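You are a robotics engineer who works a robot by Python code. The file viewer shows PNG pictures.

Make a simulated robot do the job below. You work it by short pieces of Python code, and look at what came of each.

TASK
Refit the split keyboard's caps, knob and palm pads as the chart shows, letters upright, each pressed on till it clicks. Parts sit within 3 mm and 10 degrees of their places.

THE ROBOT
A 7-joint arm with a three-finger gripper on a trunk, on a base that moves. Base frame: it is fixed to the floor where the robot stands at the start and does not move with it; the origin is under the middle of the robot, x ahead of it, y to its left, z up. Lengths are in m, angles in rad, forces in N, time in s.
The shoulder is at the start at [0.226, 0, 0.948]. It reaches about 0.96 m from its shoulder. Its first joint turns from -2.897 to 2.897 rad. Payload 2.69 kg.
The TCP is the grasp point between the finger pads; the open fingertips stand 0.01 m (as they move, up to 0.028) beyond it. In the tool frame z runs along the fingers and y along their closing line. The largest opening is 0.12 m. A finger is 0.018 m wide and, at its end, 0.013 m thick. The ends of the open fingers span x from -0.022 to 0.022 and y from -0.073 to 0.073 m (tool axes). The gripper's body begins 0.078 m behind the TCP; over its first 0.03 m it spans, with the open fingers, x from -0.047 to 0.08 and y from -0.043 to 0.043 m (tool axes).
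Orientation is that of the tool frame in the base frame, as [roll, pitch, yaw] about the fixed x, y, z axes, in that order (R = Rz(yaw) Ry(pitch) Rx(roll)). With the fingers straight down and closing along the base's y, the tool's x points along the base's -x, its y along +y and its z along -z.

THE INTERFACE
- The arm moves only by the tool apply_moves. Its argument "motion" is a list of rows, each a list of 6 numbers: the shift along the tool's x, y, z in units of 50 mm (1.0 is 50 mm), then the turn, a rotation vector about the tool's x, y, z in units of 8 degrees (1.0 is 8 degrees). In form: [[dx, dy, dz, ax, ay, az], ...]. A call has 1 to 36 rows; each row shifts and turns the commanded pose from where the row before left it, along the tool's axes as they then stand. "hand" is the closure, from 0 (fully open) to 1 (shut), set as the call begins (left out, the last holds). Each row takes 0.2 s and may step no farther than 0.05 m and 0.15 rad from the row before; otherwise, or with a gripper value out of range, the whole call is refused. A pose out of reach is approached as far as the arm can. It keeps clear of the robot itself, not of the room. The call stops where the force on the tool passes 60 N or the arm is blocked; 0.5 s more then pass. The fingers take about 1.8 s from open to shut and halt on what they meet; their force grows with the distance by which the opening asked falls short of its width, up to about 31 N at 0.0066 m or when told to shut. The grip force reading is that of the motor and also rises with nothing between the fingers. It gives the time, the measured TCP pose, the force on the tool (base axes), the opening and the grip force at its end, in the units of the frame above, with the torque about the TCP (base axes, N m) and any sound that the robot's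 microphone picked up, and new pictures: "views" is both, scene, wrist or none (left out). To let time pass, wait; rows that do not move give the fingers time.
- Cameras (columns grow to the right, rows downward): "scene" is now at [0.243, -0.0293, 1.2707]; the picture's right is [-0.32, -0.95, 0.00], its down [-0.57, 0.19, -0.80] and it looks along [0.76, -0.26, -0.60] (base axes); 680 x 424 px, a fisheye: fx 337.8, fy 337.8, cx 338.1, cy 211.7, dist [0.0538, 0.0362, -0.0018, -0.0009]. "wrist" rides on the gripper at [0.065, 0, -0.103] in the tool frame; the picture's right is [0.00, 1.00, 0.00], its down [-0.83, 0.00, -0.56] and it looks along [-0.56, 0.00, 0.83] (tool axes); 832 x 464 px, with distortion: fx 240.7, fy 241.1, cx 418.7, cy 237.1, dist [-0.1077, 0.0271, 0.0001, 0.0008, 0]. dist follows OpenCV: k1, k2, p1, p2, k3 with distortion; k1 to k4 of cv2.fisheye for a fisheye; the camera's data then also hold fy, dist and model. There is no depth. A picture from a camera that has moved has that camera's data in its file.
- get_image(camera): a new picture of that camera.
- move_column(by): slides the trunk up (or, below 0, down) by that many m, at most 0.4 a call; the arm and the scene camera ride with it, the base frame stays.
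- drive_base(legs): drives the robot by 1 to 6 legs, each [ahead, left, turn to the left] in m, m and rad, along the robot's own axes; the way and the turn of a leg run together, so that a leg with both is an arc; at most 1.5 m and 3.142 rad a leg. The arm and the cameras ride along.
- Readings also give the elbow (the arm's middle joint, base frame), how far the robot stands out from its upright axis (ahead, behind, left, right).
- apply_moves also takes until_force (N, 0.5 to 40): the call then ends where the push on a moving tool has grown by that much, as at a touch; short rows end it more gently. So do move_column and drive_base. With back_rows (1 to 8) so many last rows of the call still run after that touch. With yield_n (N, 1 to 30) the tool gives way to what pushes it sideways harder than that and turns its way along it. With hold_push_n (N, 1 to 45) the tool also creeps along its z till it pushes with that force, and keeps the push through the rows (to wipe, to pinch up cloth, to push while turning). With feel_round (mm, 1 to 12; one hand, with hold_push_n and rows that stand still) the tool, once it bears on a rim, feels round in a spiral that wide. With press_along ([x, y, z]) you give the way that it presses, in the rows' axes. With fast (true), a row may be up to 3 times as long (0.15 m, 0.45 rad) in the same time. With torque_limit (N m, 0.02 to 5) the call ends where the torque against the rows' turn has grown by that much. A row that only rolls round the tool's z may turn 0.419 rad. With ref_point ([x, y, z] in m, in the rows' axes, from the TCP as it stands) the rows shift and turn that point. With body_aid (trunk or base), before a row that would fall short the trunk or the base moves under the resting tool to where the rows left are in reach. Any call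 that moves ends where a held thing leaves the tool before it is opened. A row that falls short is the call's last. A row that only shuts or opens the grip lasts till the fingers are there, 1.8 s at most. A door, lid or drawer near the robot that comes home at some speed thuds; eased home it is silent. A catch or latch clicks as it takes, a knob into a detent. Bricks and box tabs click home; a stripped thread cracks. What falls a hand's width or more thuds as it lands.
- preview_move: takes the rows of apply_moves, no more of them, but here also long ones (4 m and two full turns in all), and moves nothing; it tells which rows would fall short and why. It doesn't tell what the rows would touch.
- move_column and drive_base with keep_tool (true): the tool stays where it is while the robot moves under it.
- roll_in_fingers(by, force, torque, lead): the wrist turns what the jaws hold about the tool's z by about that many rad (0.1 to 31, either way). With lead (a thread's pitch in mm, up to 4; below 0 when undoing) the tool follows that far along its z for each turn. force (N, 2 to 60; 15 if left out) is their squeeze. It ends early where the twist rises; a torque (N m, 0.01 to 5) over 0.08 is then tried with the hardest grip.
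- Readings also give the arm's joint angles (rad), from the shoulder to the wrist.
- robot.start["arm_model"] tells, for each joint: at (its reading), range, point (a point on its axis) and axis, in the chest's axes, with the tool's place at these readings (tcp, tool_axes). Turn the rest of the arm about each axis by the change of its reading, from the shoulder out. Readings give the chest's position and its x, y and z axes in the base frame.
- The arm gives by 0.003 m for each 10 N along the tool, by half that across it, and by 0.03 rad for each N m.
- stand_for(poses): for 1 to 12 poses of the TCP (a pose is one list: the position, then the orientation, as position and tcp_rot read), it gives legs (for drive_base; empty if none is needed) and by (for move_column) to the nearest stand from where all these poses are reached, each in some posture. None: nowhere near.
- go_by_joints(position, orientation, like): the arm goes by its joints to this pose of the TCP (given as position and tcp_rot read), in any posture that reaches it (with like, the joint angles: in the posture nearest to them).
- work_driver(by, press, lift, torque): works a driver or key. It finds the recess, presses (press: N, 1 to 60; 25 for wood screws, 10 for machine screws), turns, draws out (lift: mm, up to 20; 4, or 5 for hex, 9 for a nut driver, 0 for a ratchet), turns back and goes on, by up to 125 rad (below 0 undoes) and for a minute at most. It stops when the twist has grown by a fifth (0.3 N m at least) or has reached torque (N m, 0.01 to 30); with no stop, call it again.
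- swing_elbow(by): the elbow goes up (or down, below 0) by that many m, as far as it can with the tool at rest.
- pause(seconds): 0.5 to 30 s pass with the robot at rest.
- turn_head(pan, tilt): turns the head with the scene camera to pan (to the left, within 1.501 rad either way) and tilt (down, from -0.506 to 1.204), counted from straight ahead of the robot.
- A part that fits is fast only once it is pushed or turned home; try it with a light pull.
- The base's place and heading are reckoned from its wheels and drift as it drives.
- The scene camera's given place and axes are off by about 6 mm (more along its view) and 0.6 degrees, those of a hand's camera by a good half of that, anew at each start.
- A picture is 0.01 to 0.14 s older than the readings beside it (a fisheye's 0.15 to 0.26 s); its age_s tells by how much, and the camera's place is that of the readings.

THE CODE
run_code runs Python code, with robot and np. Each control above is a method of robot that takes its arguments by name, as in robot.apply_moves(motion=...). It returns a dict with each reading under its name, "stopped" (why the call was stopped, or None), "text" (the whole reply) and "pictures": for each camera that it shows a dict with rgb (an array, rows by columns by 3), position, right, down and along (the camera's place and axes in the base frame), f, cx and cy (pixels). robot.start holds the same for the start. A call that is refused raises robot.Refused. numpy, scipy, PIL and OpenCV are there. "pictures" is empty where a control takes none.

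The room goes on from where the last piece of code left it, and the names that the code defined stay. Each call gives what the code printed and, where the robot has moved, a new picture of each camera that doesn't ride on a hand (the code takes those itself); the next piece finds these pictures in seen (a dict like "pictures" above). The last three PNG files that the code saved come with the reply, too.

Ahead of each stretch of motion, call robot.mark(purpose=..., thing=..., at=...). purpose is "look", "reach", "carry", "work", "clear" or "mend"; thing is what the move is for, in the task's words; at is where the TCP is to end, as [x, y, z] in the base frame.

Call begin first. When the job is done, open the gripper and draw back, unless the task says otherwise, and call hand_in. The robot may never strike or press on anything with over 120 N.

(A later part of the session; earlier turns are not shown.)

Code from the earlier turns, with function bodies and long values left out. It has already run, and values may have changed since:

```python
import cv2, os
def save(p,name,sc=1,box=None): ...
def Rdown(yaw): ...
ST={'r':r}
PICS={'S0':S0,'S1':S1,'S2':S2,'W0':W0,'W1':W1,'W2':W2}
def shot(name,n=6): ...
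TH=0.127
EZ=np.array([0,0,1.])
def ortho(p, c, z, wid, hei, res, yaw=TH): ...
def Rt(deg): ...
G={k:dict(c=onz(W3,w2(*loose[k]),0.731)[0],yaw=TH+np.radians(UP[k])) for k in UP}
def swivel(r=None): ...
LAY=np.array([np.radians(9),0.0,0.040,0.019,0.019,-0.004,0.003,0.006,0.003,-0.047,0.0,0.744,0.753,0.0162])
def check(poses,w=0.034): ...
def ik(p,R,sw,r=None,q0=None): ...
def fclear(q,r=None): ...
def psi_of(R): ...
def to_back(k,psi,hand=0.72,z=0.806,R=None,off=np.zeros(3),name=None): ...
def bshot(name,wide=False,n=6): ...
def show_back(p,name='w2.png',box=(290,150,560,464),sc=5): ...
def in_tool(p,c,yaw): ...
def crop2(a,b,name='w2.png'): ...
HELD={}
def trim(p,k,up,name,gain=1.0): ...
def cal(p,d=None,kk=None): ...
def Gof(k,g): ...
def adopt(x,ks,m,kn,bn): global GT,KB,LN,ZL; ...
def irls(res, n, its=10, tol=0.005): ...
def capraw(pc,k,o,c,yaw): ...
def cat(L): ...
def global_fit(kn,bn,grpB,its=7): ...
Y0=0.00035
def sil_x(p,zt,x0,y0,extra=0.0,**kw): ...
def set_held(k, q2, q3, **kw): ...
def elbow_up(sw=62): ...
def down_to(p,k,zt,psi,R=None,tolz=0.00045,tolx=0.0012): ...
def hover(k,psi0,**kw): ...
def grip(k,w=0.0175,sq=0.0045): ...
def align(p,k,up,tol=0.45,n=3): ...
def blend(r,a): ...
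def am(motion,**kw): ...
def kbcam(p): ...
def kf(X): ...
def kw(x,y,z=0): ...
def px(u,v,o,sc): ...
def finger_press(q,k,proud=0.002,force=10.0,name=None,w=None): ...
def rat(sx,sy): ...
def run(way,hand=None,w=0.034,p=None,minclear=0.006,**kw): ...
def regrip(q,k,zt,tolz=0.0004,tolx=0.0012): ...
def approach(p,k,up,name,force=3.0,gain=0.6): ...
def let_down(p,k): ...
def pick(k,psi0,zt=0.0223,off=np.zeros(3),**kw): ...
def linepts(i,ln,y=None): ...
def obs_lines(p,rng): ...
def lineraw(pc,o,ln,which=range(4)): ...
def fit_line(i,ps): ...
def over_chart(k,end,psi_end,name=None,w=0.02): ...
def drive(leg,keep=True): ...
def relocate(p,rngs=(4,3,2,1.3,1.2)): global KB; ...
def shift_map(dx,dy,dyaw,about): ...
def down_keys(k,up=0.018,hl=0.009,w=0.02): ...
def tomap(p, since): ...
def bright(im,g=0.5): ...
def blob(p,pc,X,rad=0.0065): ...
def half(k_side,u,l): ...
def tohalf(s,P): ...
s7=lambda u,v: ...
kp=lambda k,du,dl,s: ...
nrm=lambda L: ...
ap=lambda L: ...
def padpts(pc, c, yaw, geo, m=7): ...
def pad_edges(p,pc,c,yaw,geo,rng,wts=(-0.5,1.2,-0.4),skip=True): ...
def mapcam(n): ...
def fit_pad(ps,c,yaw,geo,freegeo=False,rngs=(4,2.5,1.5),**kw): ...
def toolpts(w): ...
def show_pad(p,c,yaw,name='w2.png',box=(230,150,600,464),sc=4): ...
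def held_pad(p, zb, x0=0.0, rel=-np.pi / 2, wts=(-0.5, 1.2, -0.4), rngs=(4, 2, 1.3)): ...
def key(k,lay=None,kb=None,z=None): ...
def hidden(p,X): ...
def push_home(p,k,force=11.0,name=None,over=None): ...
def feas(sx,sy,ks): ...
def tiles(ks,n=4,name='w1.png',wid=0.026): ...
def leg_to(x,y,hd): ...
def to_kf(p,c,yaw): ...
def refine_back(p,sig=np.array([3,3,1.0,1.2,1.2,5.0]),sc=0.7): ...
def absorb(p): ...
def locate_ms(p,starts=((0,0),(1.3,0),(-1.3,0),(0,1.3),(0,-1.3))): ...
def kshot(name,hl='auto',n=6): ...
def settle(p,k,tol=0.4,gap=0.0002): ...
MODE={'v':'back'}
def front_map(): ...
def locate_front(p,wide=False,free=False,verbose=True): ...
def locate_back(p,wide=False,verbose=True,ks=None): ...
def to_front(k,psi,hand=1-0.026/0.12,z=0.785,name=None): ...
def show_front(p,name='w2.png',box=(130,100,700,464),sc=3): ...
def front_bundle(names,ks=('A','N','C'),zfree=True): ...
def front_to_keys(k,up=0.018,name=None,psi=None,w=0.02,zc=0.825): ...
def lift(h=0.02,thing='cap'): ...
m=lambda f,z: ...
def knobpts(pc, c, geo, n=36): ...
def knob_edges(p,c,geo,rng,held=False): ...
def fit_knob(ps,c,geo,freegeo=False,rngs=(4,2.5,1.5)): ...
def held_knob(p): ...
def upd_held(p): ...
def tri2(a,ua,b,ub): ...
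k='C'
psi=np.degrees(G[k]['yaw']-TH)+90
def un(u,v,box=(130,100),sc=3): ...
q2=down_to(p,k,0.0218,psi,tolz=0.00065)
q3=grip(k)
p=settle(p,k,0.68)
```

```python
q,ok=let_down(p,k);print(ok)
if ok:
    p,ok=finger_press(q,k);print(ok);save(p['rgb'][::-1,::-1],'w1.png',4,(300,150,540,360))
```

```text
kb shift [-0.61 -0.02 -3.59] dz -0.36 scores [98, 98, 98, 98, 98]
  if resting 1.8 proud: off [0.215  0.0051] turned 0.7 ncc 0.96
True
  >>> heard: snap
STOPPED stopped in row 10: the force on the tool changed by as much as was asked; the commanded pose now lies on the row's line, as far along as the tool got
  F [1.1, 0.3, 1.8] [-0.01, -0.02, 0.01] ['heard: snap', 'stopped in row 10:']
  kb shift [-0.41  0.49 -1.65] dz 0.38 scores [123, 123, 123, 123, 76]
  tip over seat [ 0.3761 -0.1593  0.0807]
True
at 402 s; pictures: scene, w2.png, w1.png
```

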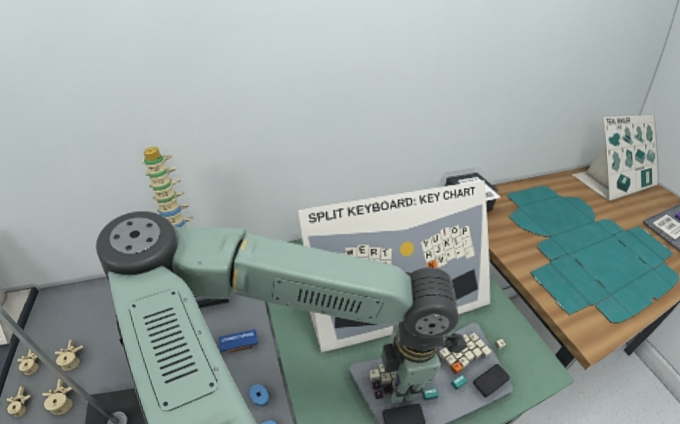

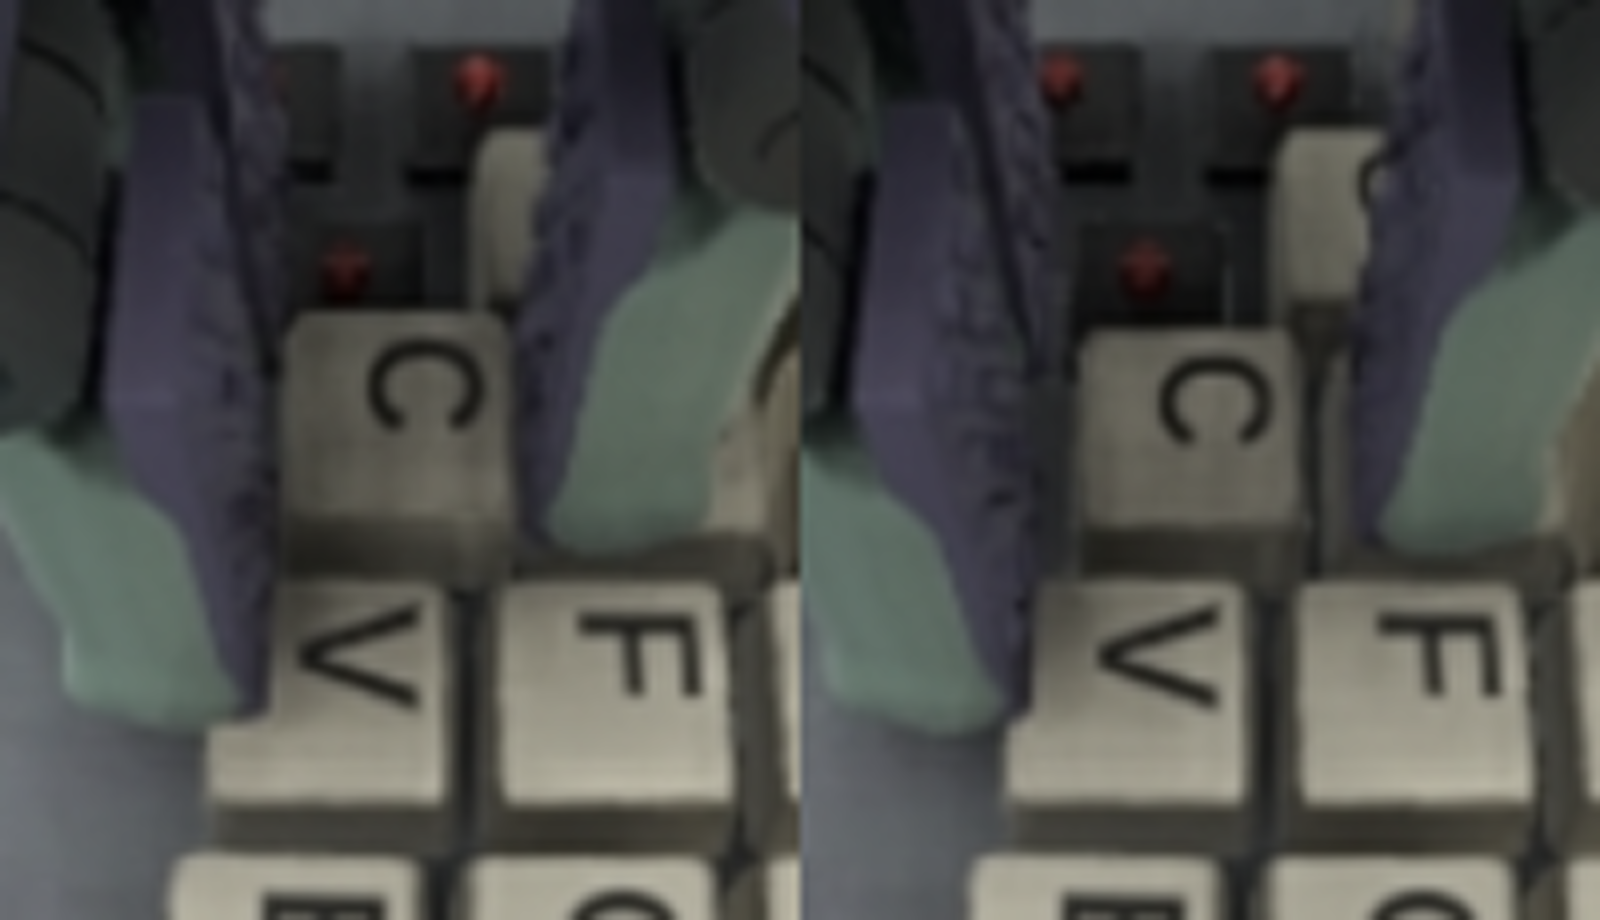

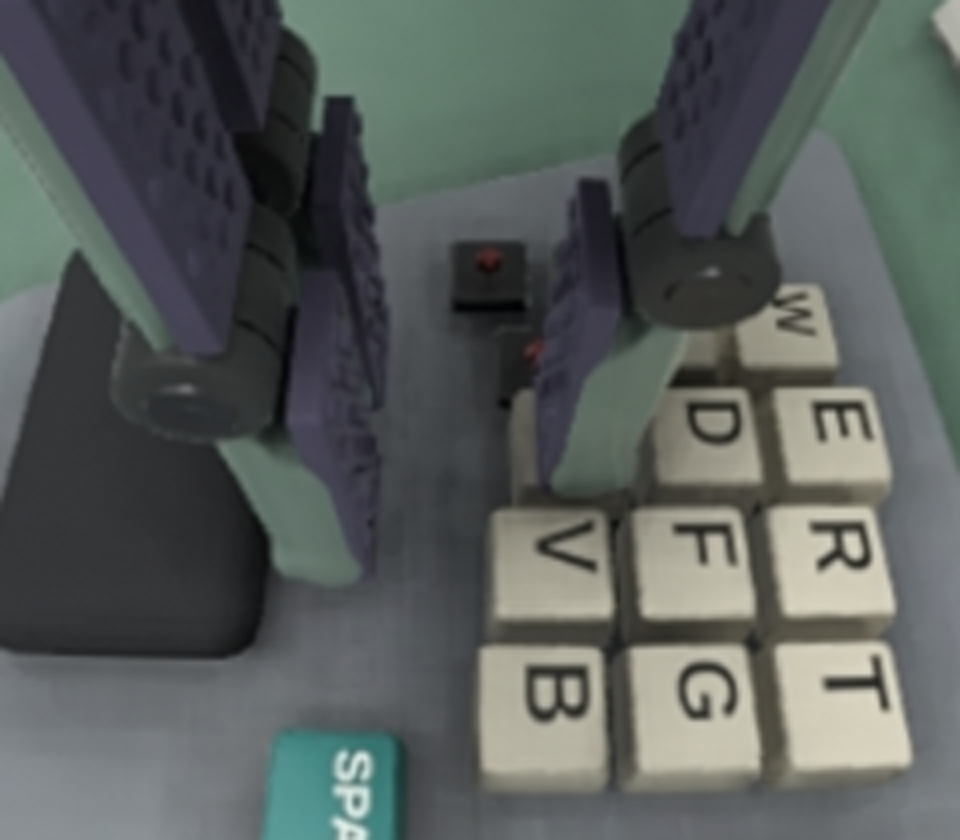

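```python
front_map();cA=G['A']['c'];yA=G['A']['yaw'];ims=[]
for n in ('L4','N1','padR8'):
    pp=PICS[n];pc=kbcam(pp) if 'kb' in pp and 'Y' not in pp else cal(pp)
    im,_=ortho(pc,cA,LAY[12]-0.017,0.09,0.09,0.00015,yA);im=(255*(im/255.)**0.75).astype(np.uint8).copy()
    px_=lambda u,l:(int(300-l/0.00015),int(300-u/0.00015))
    for (u0,u1,l0,l1),col in(((-.022,.022,-.026,-.013),(255,0,0)),((-.009,.009,-.026,-.013),(255,255,0)),((.013,.026,-.022,.022),(0,0,255)),((-.026,-.013,-.022,.022),(0,255,255))):
        cv2.rectangle(im,px_(u0,l0),px_(u1,l1),col,1)
    ims.append(im)
save(np.hstack(ims),'w1.png')
q0=np.array(ST['r']['joint angles'])
def q7(c,psi,sw):
    q,e=ik(c+EZ*0.022,Rt(79),sw,q0=q0);return np.round(q[6]-np.radians(psi-79),2),np.round(q[1:4],2).tolist()
for nm,c,psis in(('pick A',cA,(265,-95,85)),('place A',key('A')[0],(259,-101,79)),('pick X',G['X']['c'],(-11,))):
    for sw in(0,15,30,45,58): print(nm,sw,[q7(c,ps,sw)[0] for ps in psis],q7(c,79,sw)[1])
print(swivel())
```

```text
pick A 0 [np.float64(-3.41), np.float64(2.87), np.float64(-0.27)] [1.51, 1.63, 1.63]
pick A 15 [np.float64(-3.41), np.float64(2.87), np.float64(-0.27)] [1.7, 1.81, 1.63]
pick A 30 [np.float64(-3.37), np.float64(2.92), np.float64(-0.22)] [1.88, 2.01, 1.63]
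pick A 45 [np.float64(-3.28), np.float64(3.01), np.float64(-0.13)] [2.04, 2.23, 1.63]
pick A 58 [np.float64(-3.15), np.float64(3.14), np.float64(-0.01)] [2.16, 2.45, 1.63]
place A 0 [np.float64(-3.23), np.float64(3.05), np.float64(-0.09)] [1.55, 1.64, 2.43]
place A 15 [np.float64(-3.24), np.float64(3.05), np.float64(-0.1)] [1.79, 1.73, 2.43]
place A 30 [np.float64(-3.22), np.float64(3.07), np.float64(-0.08)] [2.03, 1.84, 2.43]
place A 45 [np.float64(-3.16), np.float64(3.12), np.float64(-0.02)] [2.26, 1.99, 2.43]
place A 58 [np.float64(-3.06), np.float64(3.23), np.float64(0.08)] [2.45, 2.17, 2.43]
pick X 0 [np.float64(2.61)] [1.51, 1.61, 1.13]
pick X 15 [np.float64(2.62)] [1.65, 1.83, 1.13]
pick X 30 [np.float64(2.66)] [1.78, 2.06, 1.13]
pick X 45 [np.float64(2.74)] [1.89, 2.3, 1.13]
pick X 58 [np.float64(2.84)] [1.97, 2.53, 1.13]
10.70959786358978
at 402 s; pictures: w1.png
```

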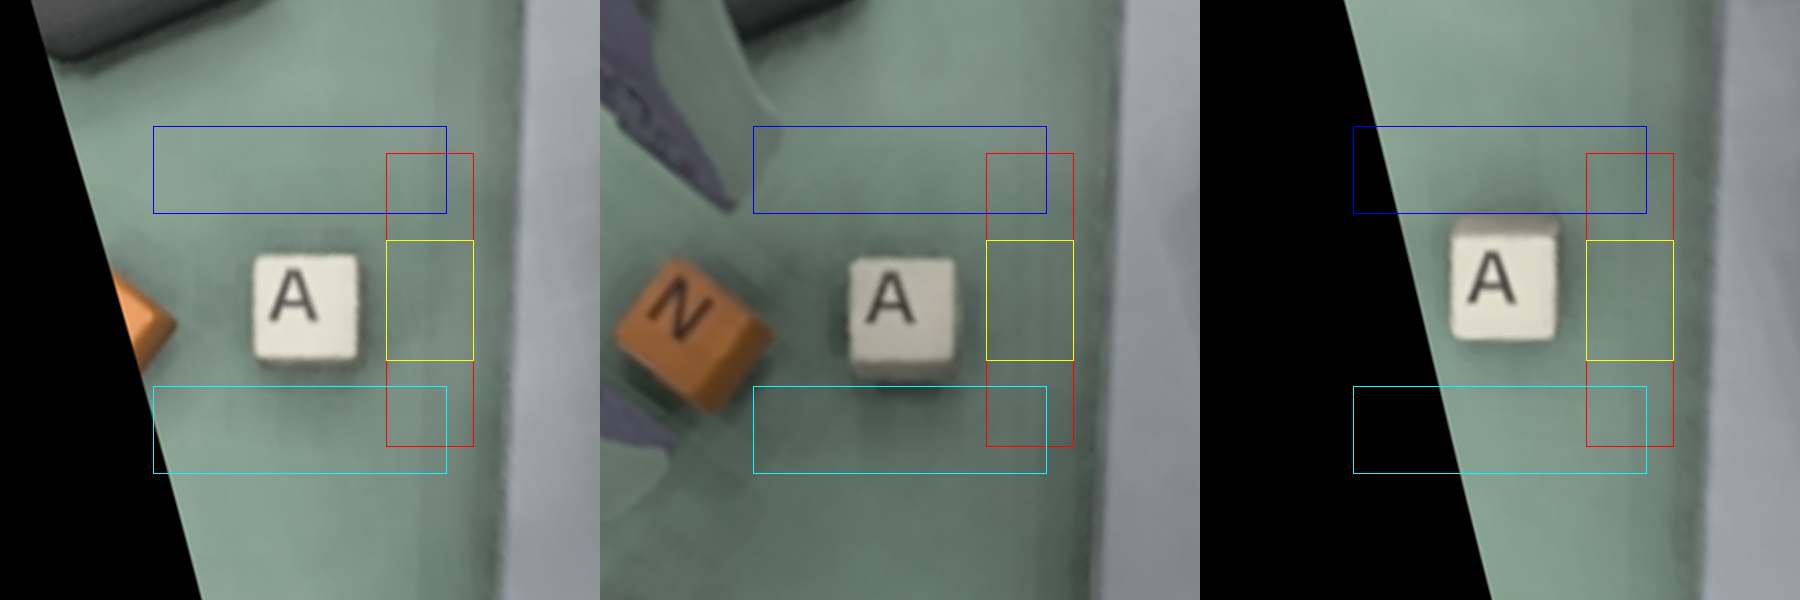

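```python
k='A';psi=np.degrees(G[k]['yaw']-TH)+90-360;print(psi)
to_front(k,psi,z=0.79);p=shot('A1');locate_front(p);print(in_tool(p,G[k]['c'],G[k]['yaw']));show_front(p,box=(200,130,640,464))
```

```text
-95.41199975656582
  rows 23 {'chart': 0.09, 'wall': 0.443, 'gusset': 0.182, 'printer': 0.329} 
  t 407.0 err [ 0.6442 -0.1355 -1.6   ] F [-0.6, -0.5, 0.1] w 0.026 0.0 q [0.286, 1.611, 1.641, 1.639, 1.532, 1.501, 2.875]
  front corr [-1.8  0.4 -0.5 -0.3  0.2 -1.8] sd [0.08 0.04 0.1 ] rms 1.24 A ./OP,;L
(array([0.0015, 0.0017, 0.0547]), np.float64(-1.5712722587157506))
at 407 s; pictures: scene, w2.png
```

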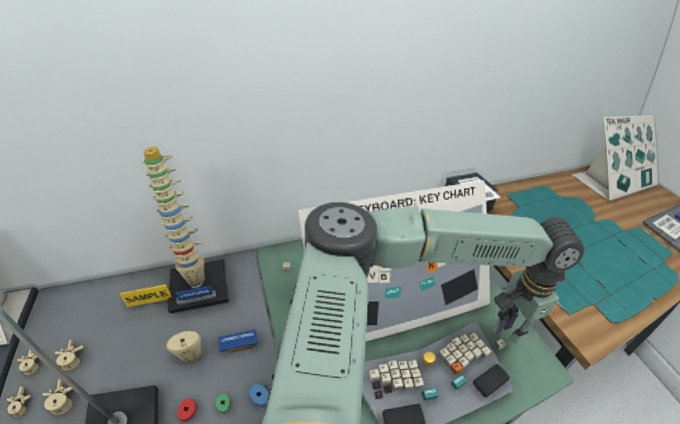

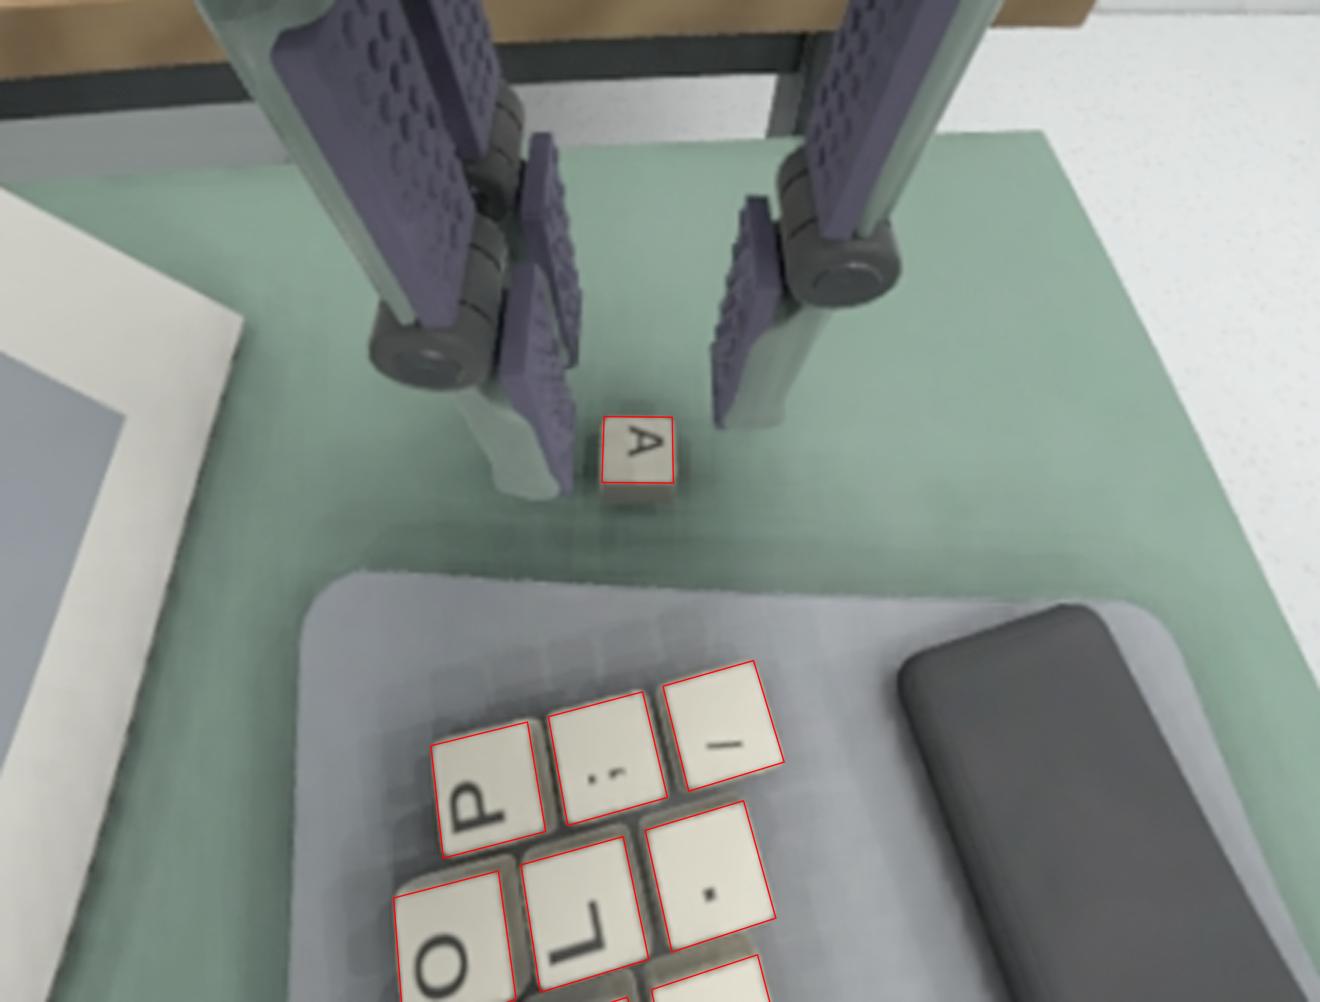

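```python
q2=down_to(p,k,0.0218,psi,tolz=0.00065);q3=grip(k);set_held(k,q2,q3);crop2(q2,q3)
```

```text
forearm will be 0.158 off
  tf tcp [ 0.4703 -0.1783  0.7564] elbow [0.5656 0.168  1.0345] wrist [ 0.4699 -0.1784  0.9929] forearm axis to chart edge 0.163
  swivel 4.6 F [-0.5, 0.0, 0.9] []
  front corr [-1.4 -1.1  0.4  1.4 -0.1 -3.2] sd [0.07 0.03 0.11] rms 1.34 A ./OP;L
  cap in tool [-0.8849  0.8004 22.864 ] rel -90.0
  front corr [-0.5 -1.2 -0.4  1.3 -0.2 -2.6] sd [0.07 0.03 0.1 ] rms 1.27 A ./OP;L
  cap in tool [ 0.3567 -0.1448 21.5545] rel -90.1
  grip 0.0176 17.8 [0.4, 1.1, -1.1] ['mean force: [0.3, 0.23, 0.24]']
  front corr [-0.1 -0.1 -1.7 -0.1  0.2  1.5] sd [0.11 0.02 0.23] rms 1.23  ./OP;L
  held z 20.87, x by outline [0.6349 0.1494] by map+letter 0.47 ncc 0.96
at 410 s; pictures: scene, w2.png
```

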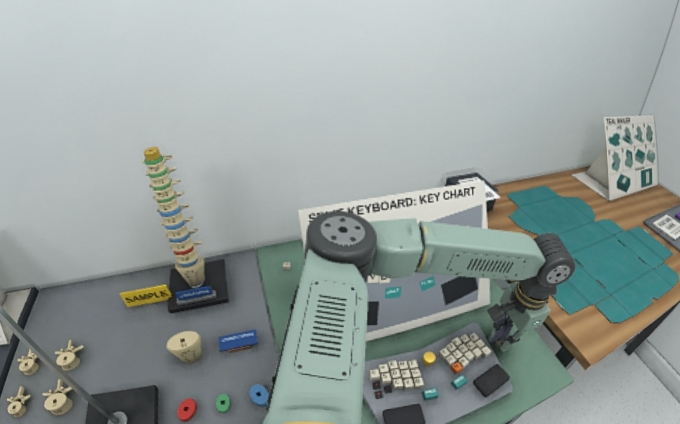

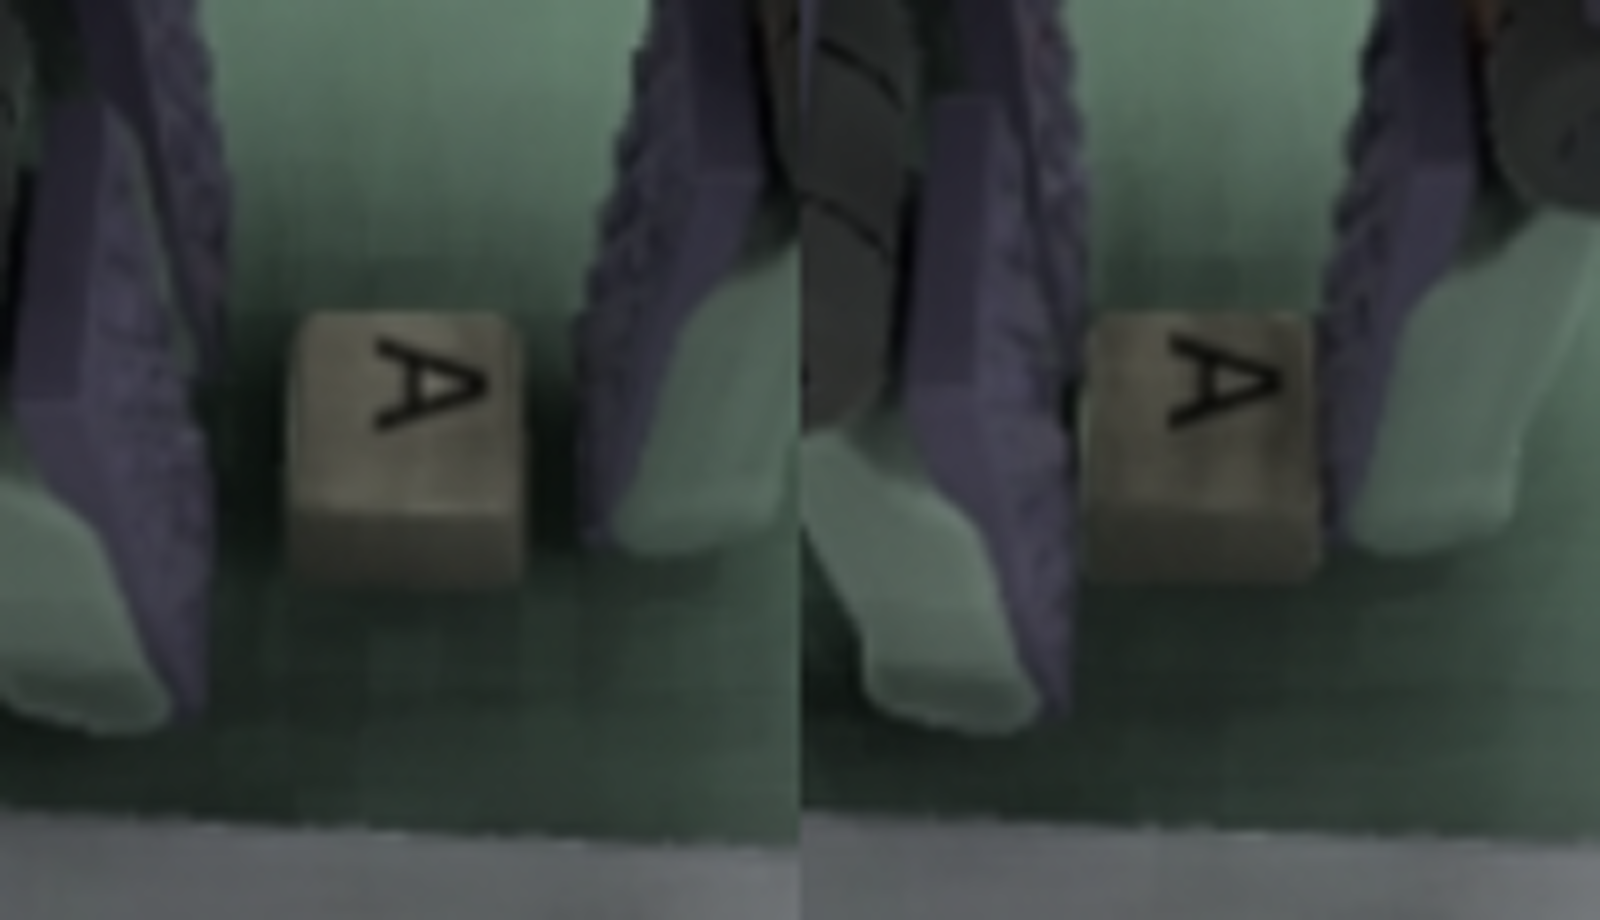

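```python
assert q3['r']['grip_width']>0.017
x,st=sil_x(q3,0.0213,0.0003,Y0);print(x);HELD['t0']=np.array([np.median([x[0],x[1],0.3])*1e-3-0.0002,Y0,0.0213]);HELD['t']=HELD['t0'].copy()
p=front_to_keys(k,psi=psi_of(Rdown(key(k)[1]-HELD['rel']))%360,zc=0.83);p=approach(p,k,0.0052,k+'5',gain=0.4);p=settle(p,k,0.62)
save(p['rgb'][::-1,::-1],'w1.png',4,(300,150,540,420))
```

```text
[ 0.3844 -0.0259]
  rows 23 {'chart': 0.087, 'wall': 0.428, 'gusset': 0.174, 'printer': 0.328} 
  t 414.7 err [-0.439   1.0589 -1.6382] F [-0.2, -0.5, 0.6] w 0.0176 17.8 q [-0.579, 1.749, 1.658, 2.429, 1.52, 1.377, -0.08]
  kb shift [0.76 0.57 0.  ] dz -0.80 scores [181, 181, 108, 181, 103]
  held at [ 0.0948  0.3948 21.3   ] rel -90.3 ncc 0.98
  cap off: tool x 0.33 y -1.02, above seat 17.48 mm, yaw -0.23 deg, tilt [ 0.0001 -0.2485]
  cap off: tool x 0.33 y -1.02, above seat 17.48 mm, yaw -0.23 deg, tilt [ 0.0001 -0.2485]
  F [0.3, -0.2, 0.2] []
  kb shift [-0.5  -0.17 -3.14] dz 0.80 scores [158, 158, 158, 99, 157]
  held at [ 0.0897  0.3989 21.3   ] rel -90.4 ncc 0.99
  cap off: tool x -0.49 y -0.47, above seat 5.30 mm, yaw -0.26 deg, tilt [-0.0102 -0.2304]
at 416 s; pictures: scene, w1.png
```

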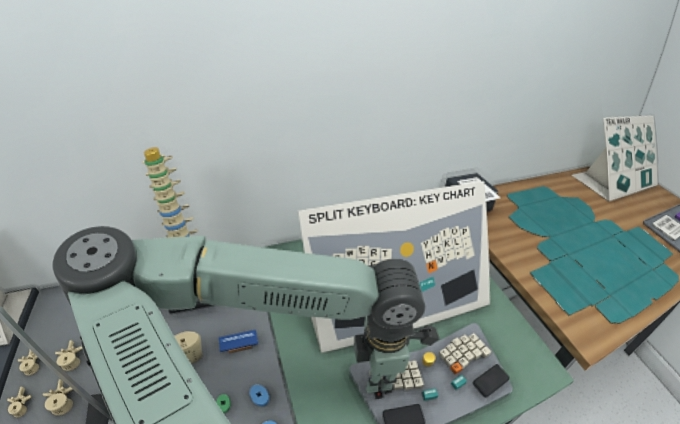

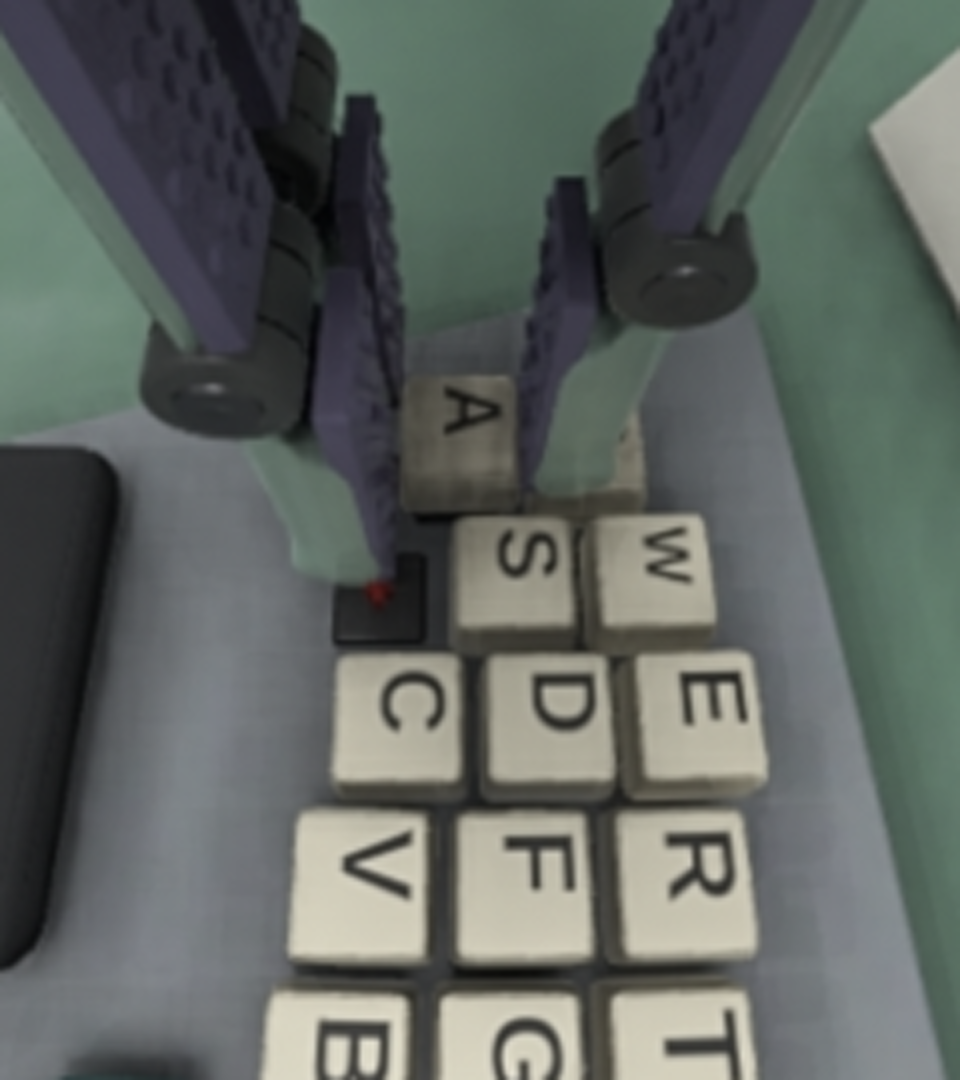

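```python
p=trim(p,k,0.0044,k+'6',0.6)
if np.abs(p['e'][:2]).max()<0.7:
    q,ok=let_down(p,k);print(ok)
    if ok:
        p,ok=finger_press(q,k);print(ok);save(p['rgb'][::-1,::-1],'w1.png',4,(300,150,540,420))
```

```text
cmd [0.3419 0.281  0.8992] F [-0.6, -0.3, -0.1] [-0.571, 1.735, 1.698, 2.433, 1.56, 1.361, -0.091]
  kb shift [-0.74  1.18 -2.49] dz -0.23 scores [165, 84, 165, 165, 96]
  held at [ 0.0941  0.3912 21.3   ] rel -90.3 ncc 0.99
  cap off: tool x 0.50 y 0.80, above seat 4.25 mm, yaw -0.29 deg, tilt [ 0.0167 -0.12  ]
at 416 s; pictures: scene
```

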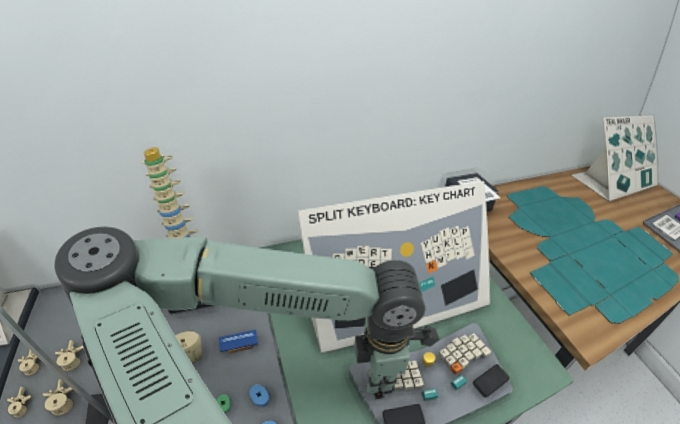

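```python
p=trim(p,k,0.0043,k+'6',0.55)
if np.abs(p['e'][:2]).max()<0.7:
    q,ok=let_down(p,k);print(ok)
    if ok:
        p,ok=finger_press(q,k);print(ok);save(p['rgb'][::-1,::-1],'w1.png',4,(300,150,540,420))
```

```text
cmd [-0.2555 -0.4431 -0.0473] F [-0.2, -0.7, 0.4] [-0.571, 1.735, 1.698, 2.429, 1.56, 1.361, -0.087]
  kb shift [-0.59 -0.84  0.99] dz 0.13 scores [169, 92, 169, 100, 169]
  held at [ 0.0956  0.3979 21.3   ] rel -90.3 ncc 0.99
  cap off: tool x 0.51 y -0.38, above seat 4.18 mm, yaw -0.30 deg, tilt [-0.0608 -0.1374]
  kb shift [-0.15  0.22 -1.39] dz 0.62 scores [167, 167, 167, 167, 97]
  if resting 1.8 proud: off [ 0.1506 -0.0907] turned -0.2 ncc 0.97
True
  >>> heard: snap
STOPPED stopped in row 10: the force on the tool changed by as much as was asked; the commanded pose now lies on the row's line, as far along as the tool got
  F [-0.3, -0.2, 0.2] [-0.01, -0.02, 0.03] ['heard: snap', 'stopped in row 10:']
  kb shift [-0.84 -0.7  -2.84] dz -0.95 scores [186, 93, 186, 109, 186]
  tip over seat [-1.3532 -0.2239  0.3973]
True
at 421 s; pictures: scene, w2.png, w1.png
```

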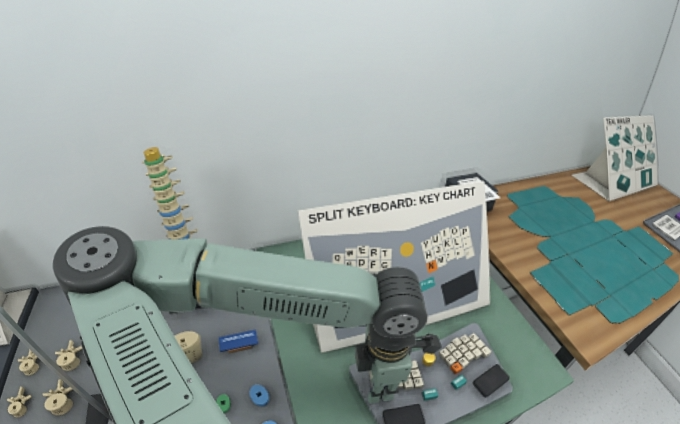

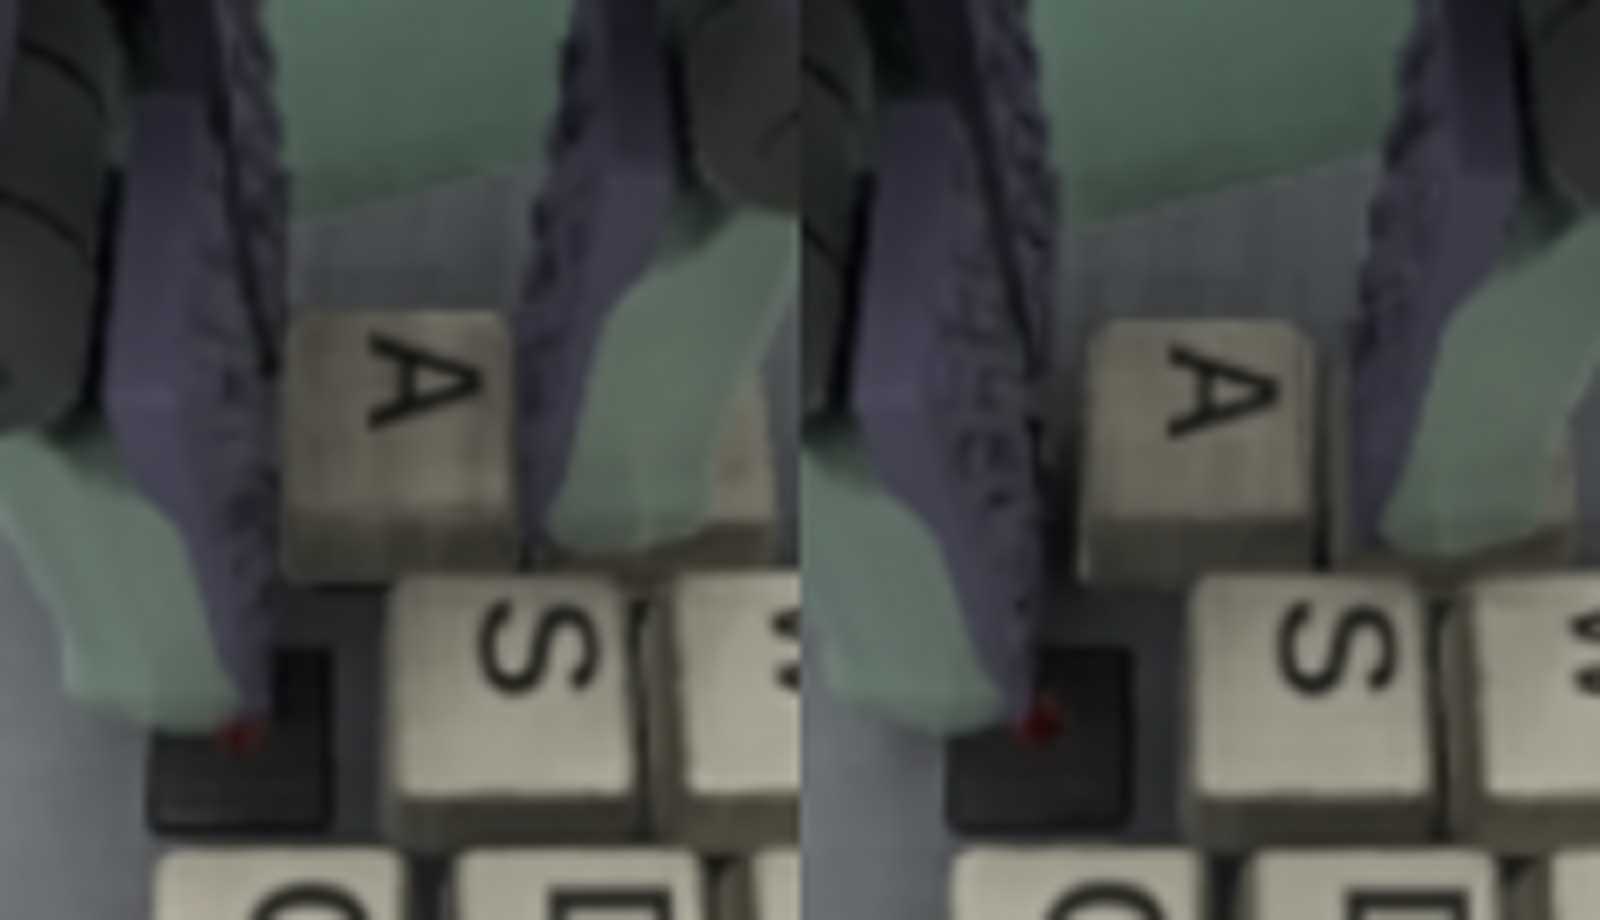

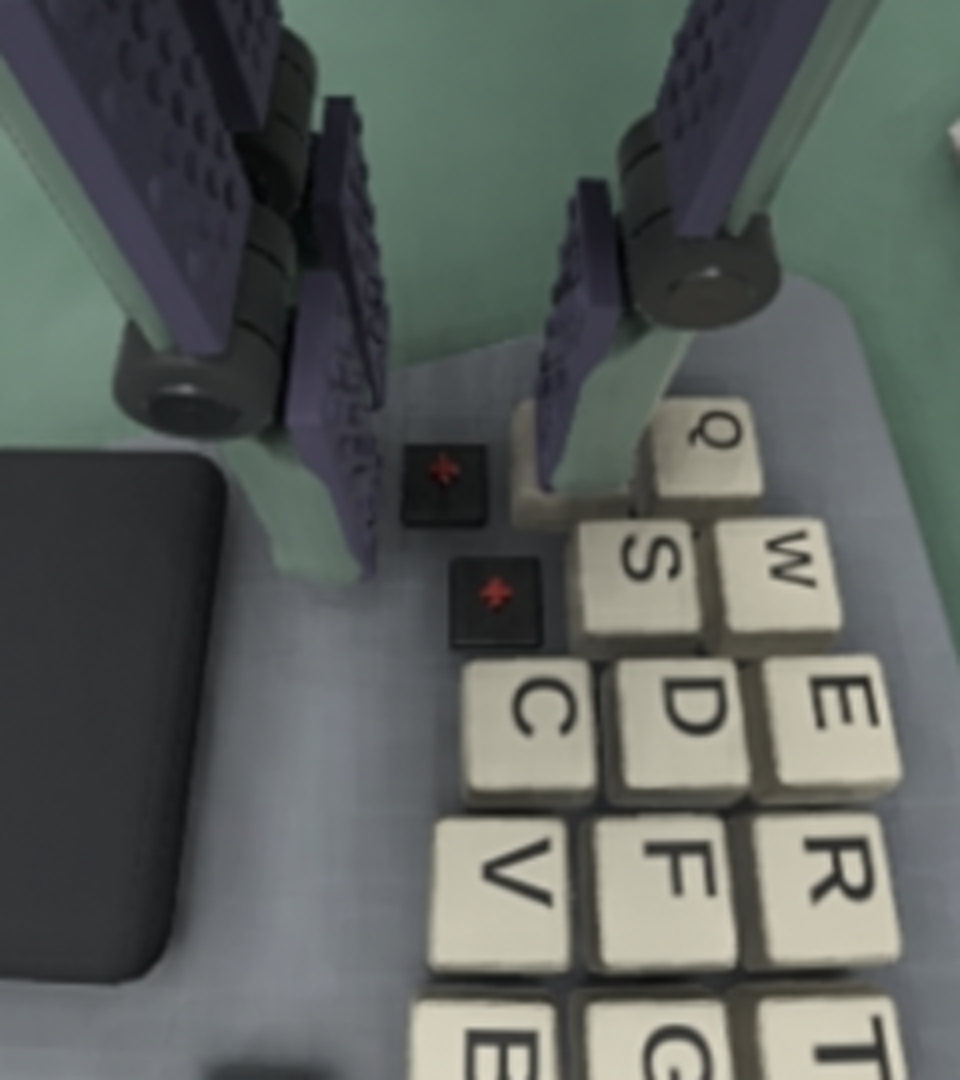

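```python
k='X';MODE['v']='back';psi=np.degrees(G[k]['yaw']-TH)+90;psi=(psi+180)%360-180;print(psi)
to_back(k,psi,hand=1-0.026/0.12)
q_,e=ik(G[k]['c']+EZ*0.0219,Rt(psi),swivel()-11,q0=ST['r']['joint angles']);print('swivel',swivel(),'forearm at the grip',fclear(q_))
if fclear(q_)<0.06: elbow_up(45)
p=bshot(k+'1');print(in_tool(p,G[k]['c'],G[k]['yaw']));show_back(p,box=(200,120,700,464),sc=3)
```

```text
-12.55896378423131
  rows 21 {'chart': 0.027, 'wall': 0.046, 'gusset': 0.075, 'printer': 0.479} 
  t 425.2 err [ 0.4842  1.2292 -1.3   ] F [0.7, 0.2, 0.6] w 0.0262 0.1 q [-0.417, 1.562, 1.548, 1.134, 1.588, 1.588, 2.634]
  tf tcp [0.8676 0.2031 0.8047] elbow [0.5755 0.4147 1.0343] wrist [0.8685 0.2025 1.0398] forearm axis to chart edge 0.104
swivel -1.372094057641247 forearm at the grip 0.08608620140006573
  back corr [-0.3 -1.3 -1.   0.1  0.   2.5] sd [0.11 0.11 0.19] rms 0.89 XZ [19, 19, 0, 0]
(array([0.0009, 0.0009, 0.0702]), np.float64(-1.5751803575692556))
at 425 s; pictures: scene, w2.png
```

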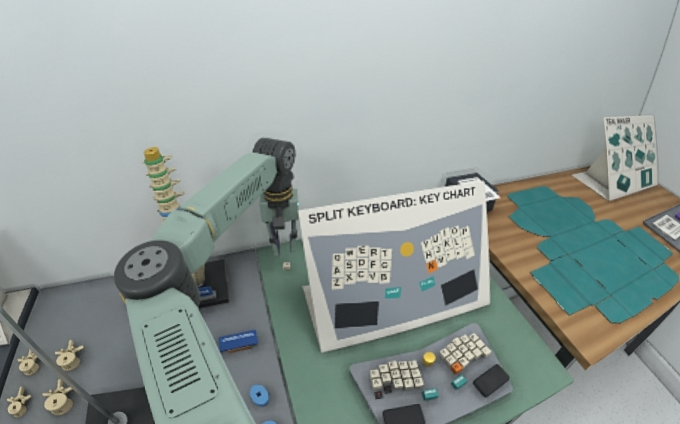

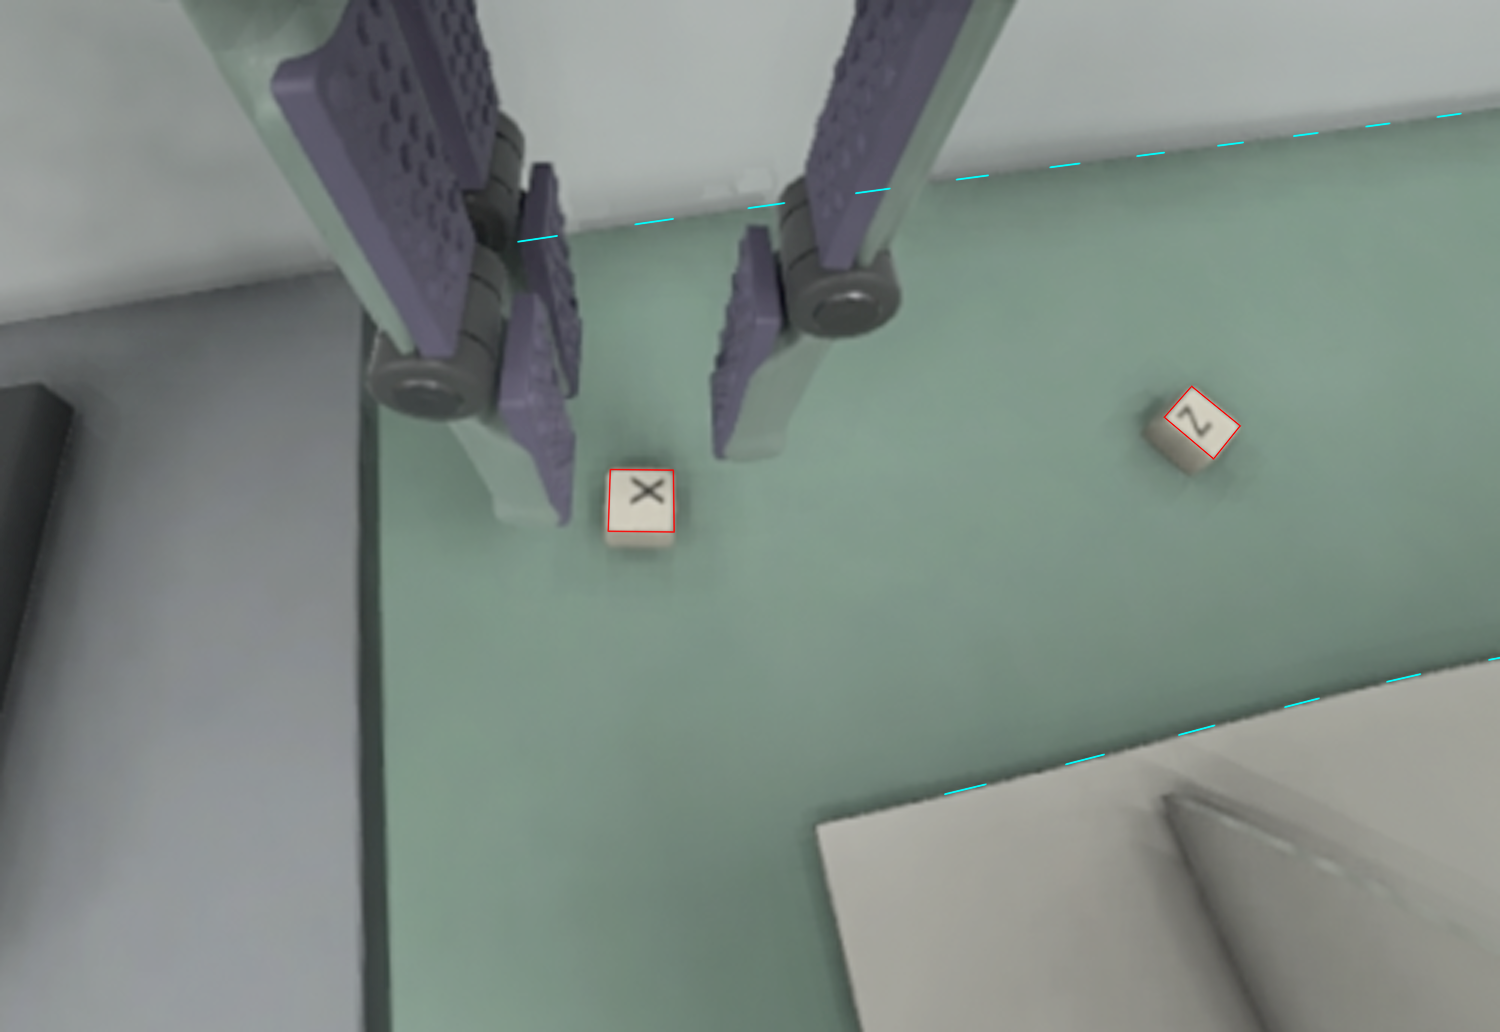

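```python
q2=down_to(p,k,0.0219,psi,tolz=0.00068);q3=grip(k);set_held(k,q2,q3);crop2(q2,q3)
```

```text
forearm will be 0.086 off
  tf tcp [0.8662 0.203  0.7579] elbow [0.5744 0.415  1.0116] wrist [0.8666 0.2025 0.9932] forearm axis to chart edge 0.088
  swivel -1.2 F [0.2, -0.9, -0.2] []
  back corr [-0.4 -1.9 -2.2 -0.   0.   1.5] sd [0.09 0.09 0.16] rms 1.07 XZ [13, 1, 0, 0]
  cap in tool [-0.6484  1.9117 23.5506] rel -89.8
  back corr [ 0.2 -0.8 -1.6  0.1  0.3  1.2] sd [0.09 0.08 0.15] rms 0.82 XZ [13, 1, 0, 0]
  cap in tool [-0.3418 -0.0062 22.3378] rel -89.8
  grip 0.0175 17.8 [0.7, -0.3, 2.2] ['mean force: [-0.04, 0.11, 0.27]']
  back corr [ 0.3  0.1 -1.1  0.2 -0.  -0.6] sd [0.15 0.3  0.29] rms 0.66 Z [13, 0, 0, 0]
  held z 22.34, x by outline [-0.2251 -1.2047] by map+letter -0.38 ncc 0.97
at 429 s; pictures: scene, w2.png
```

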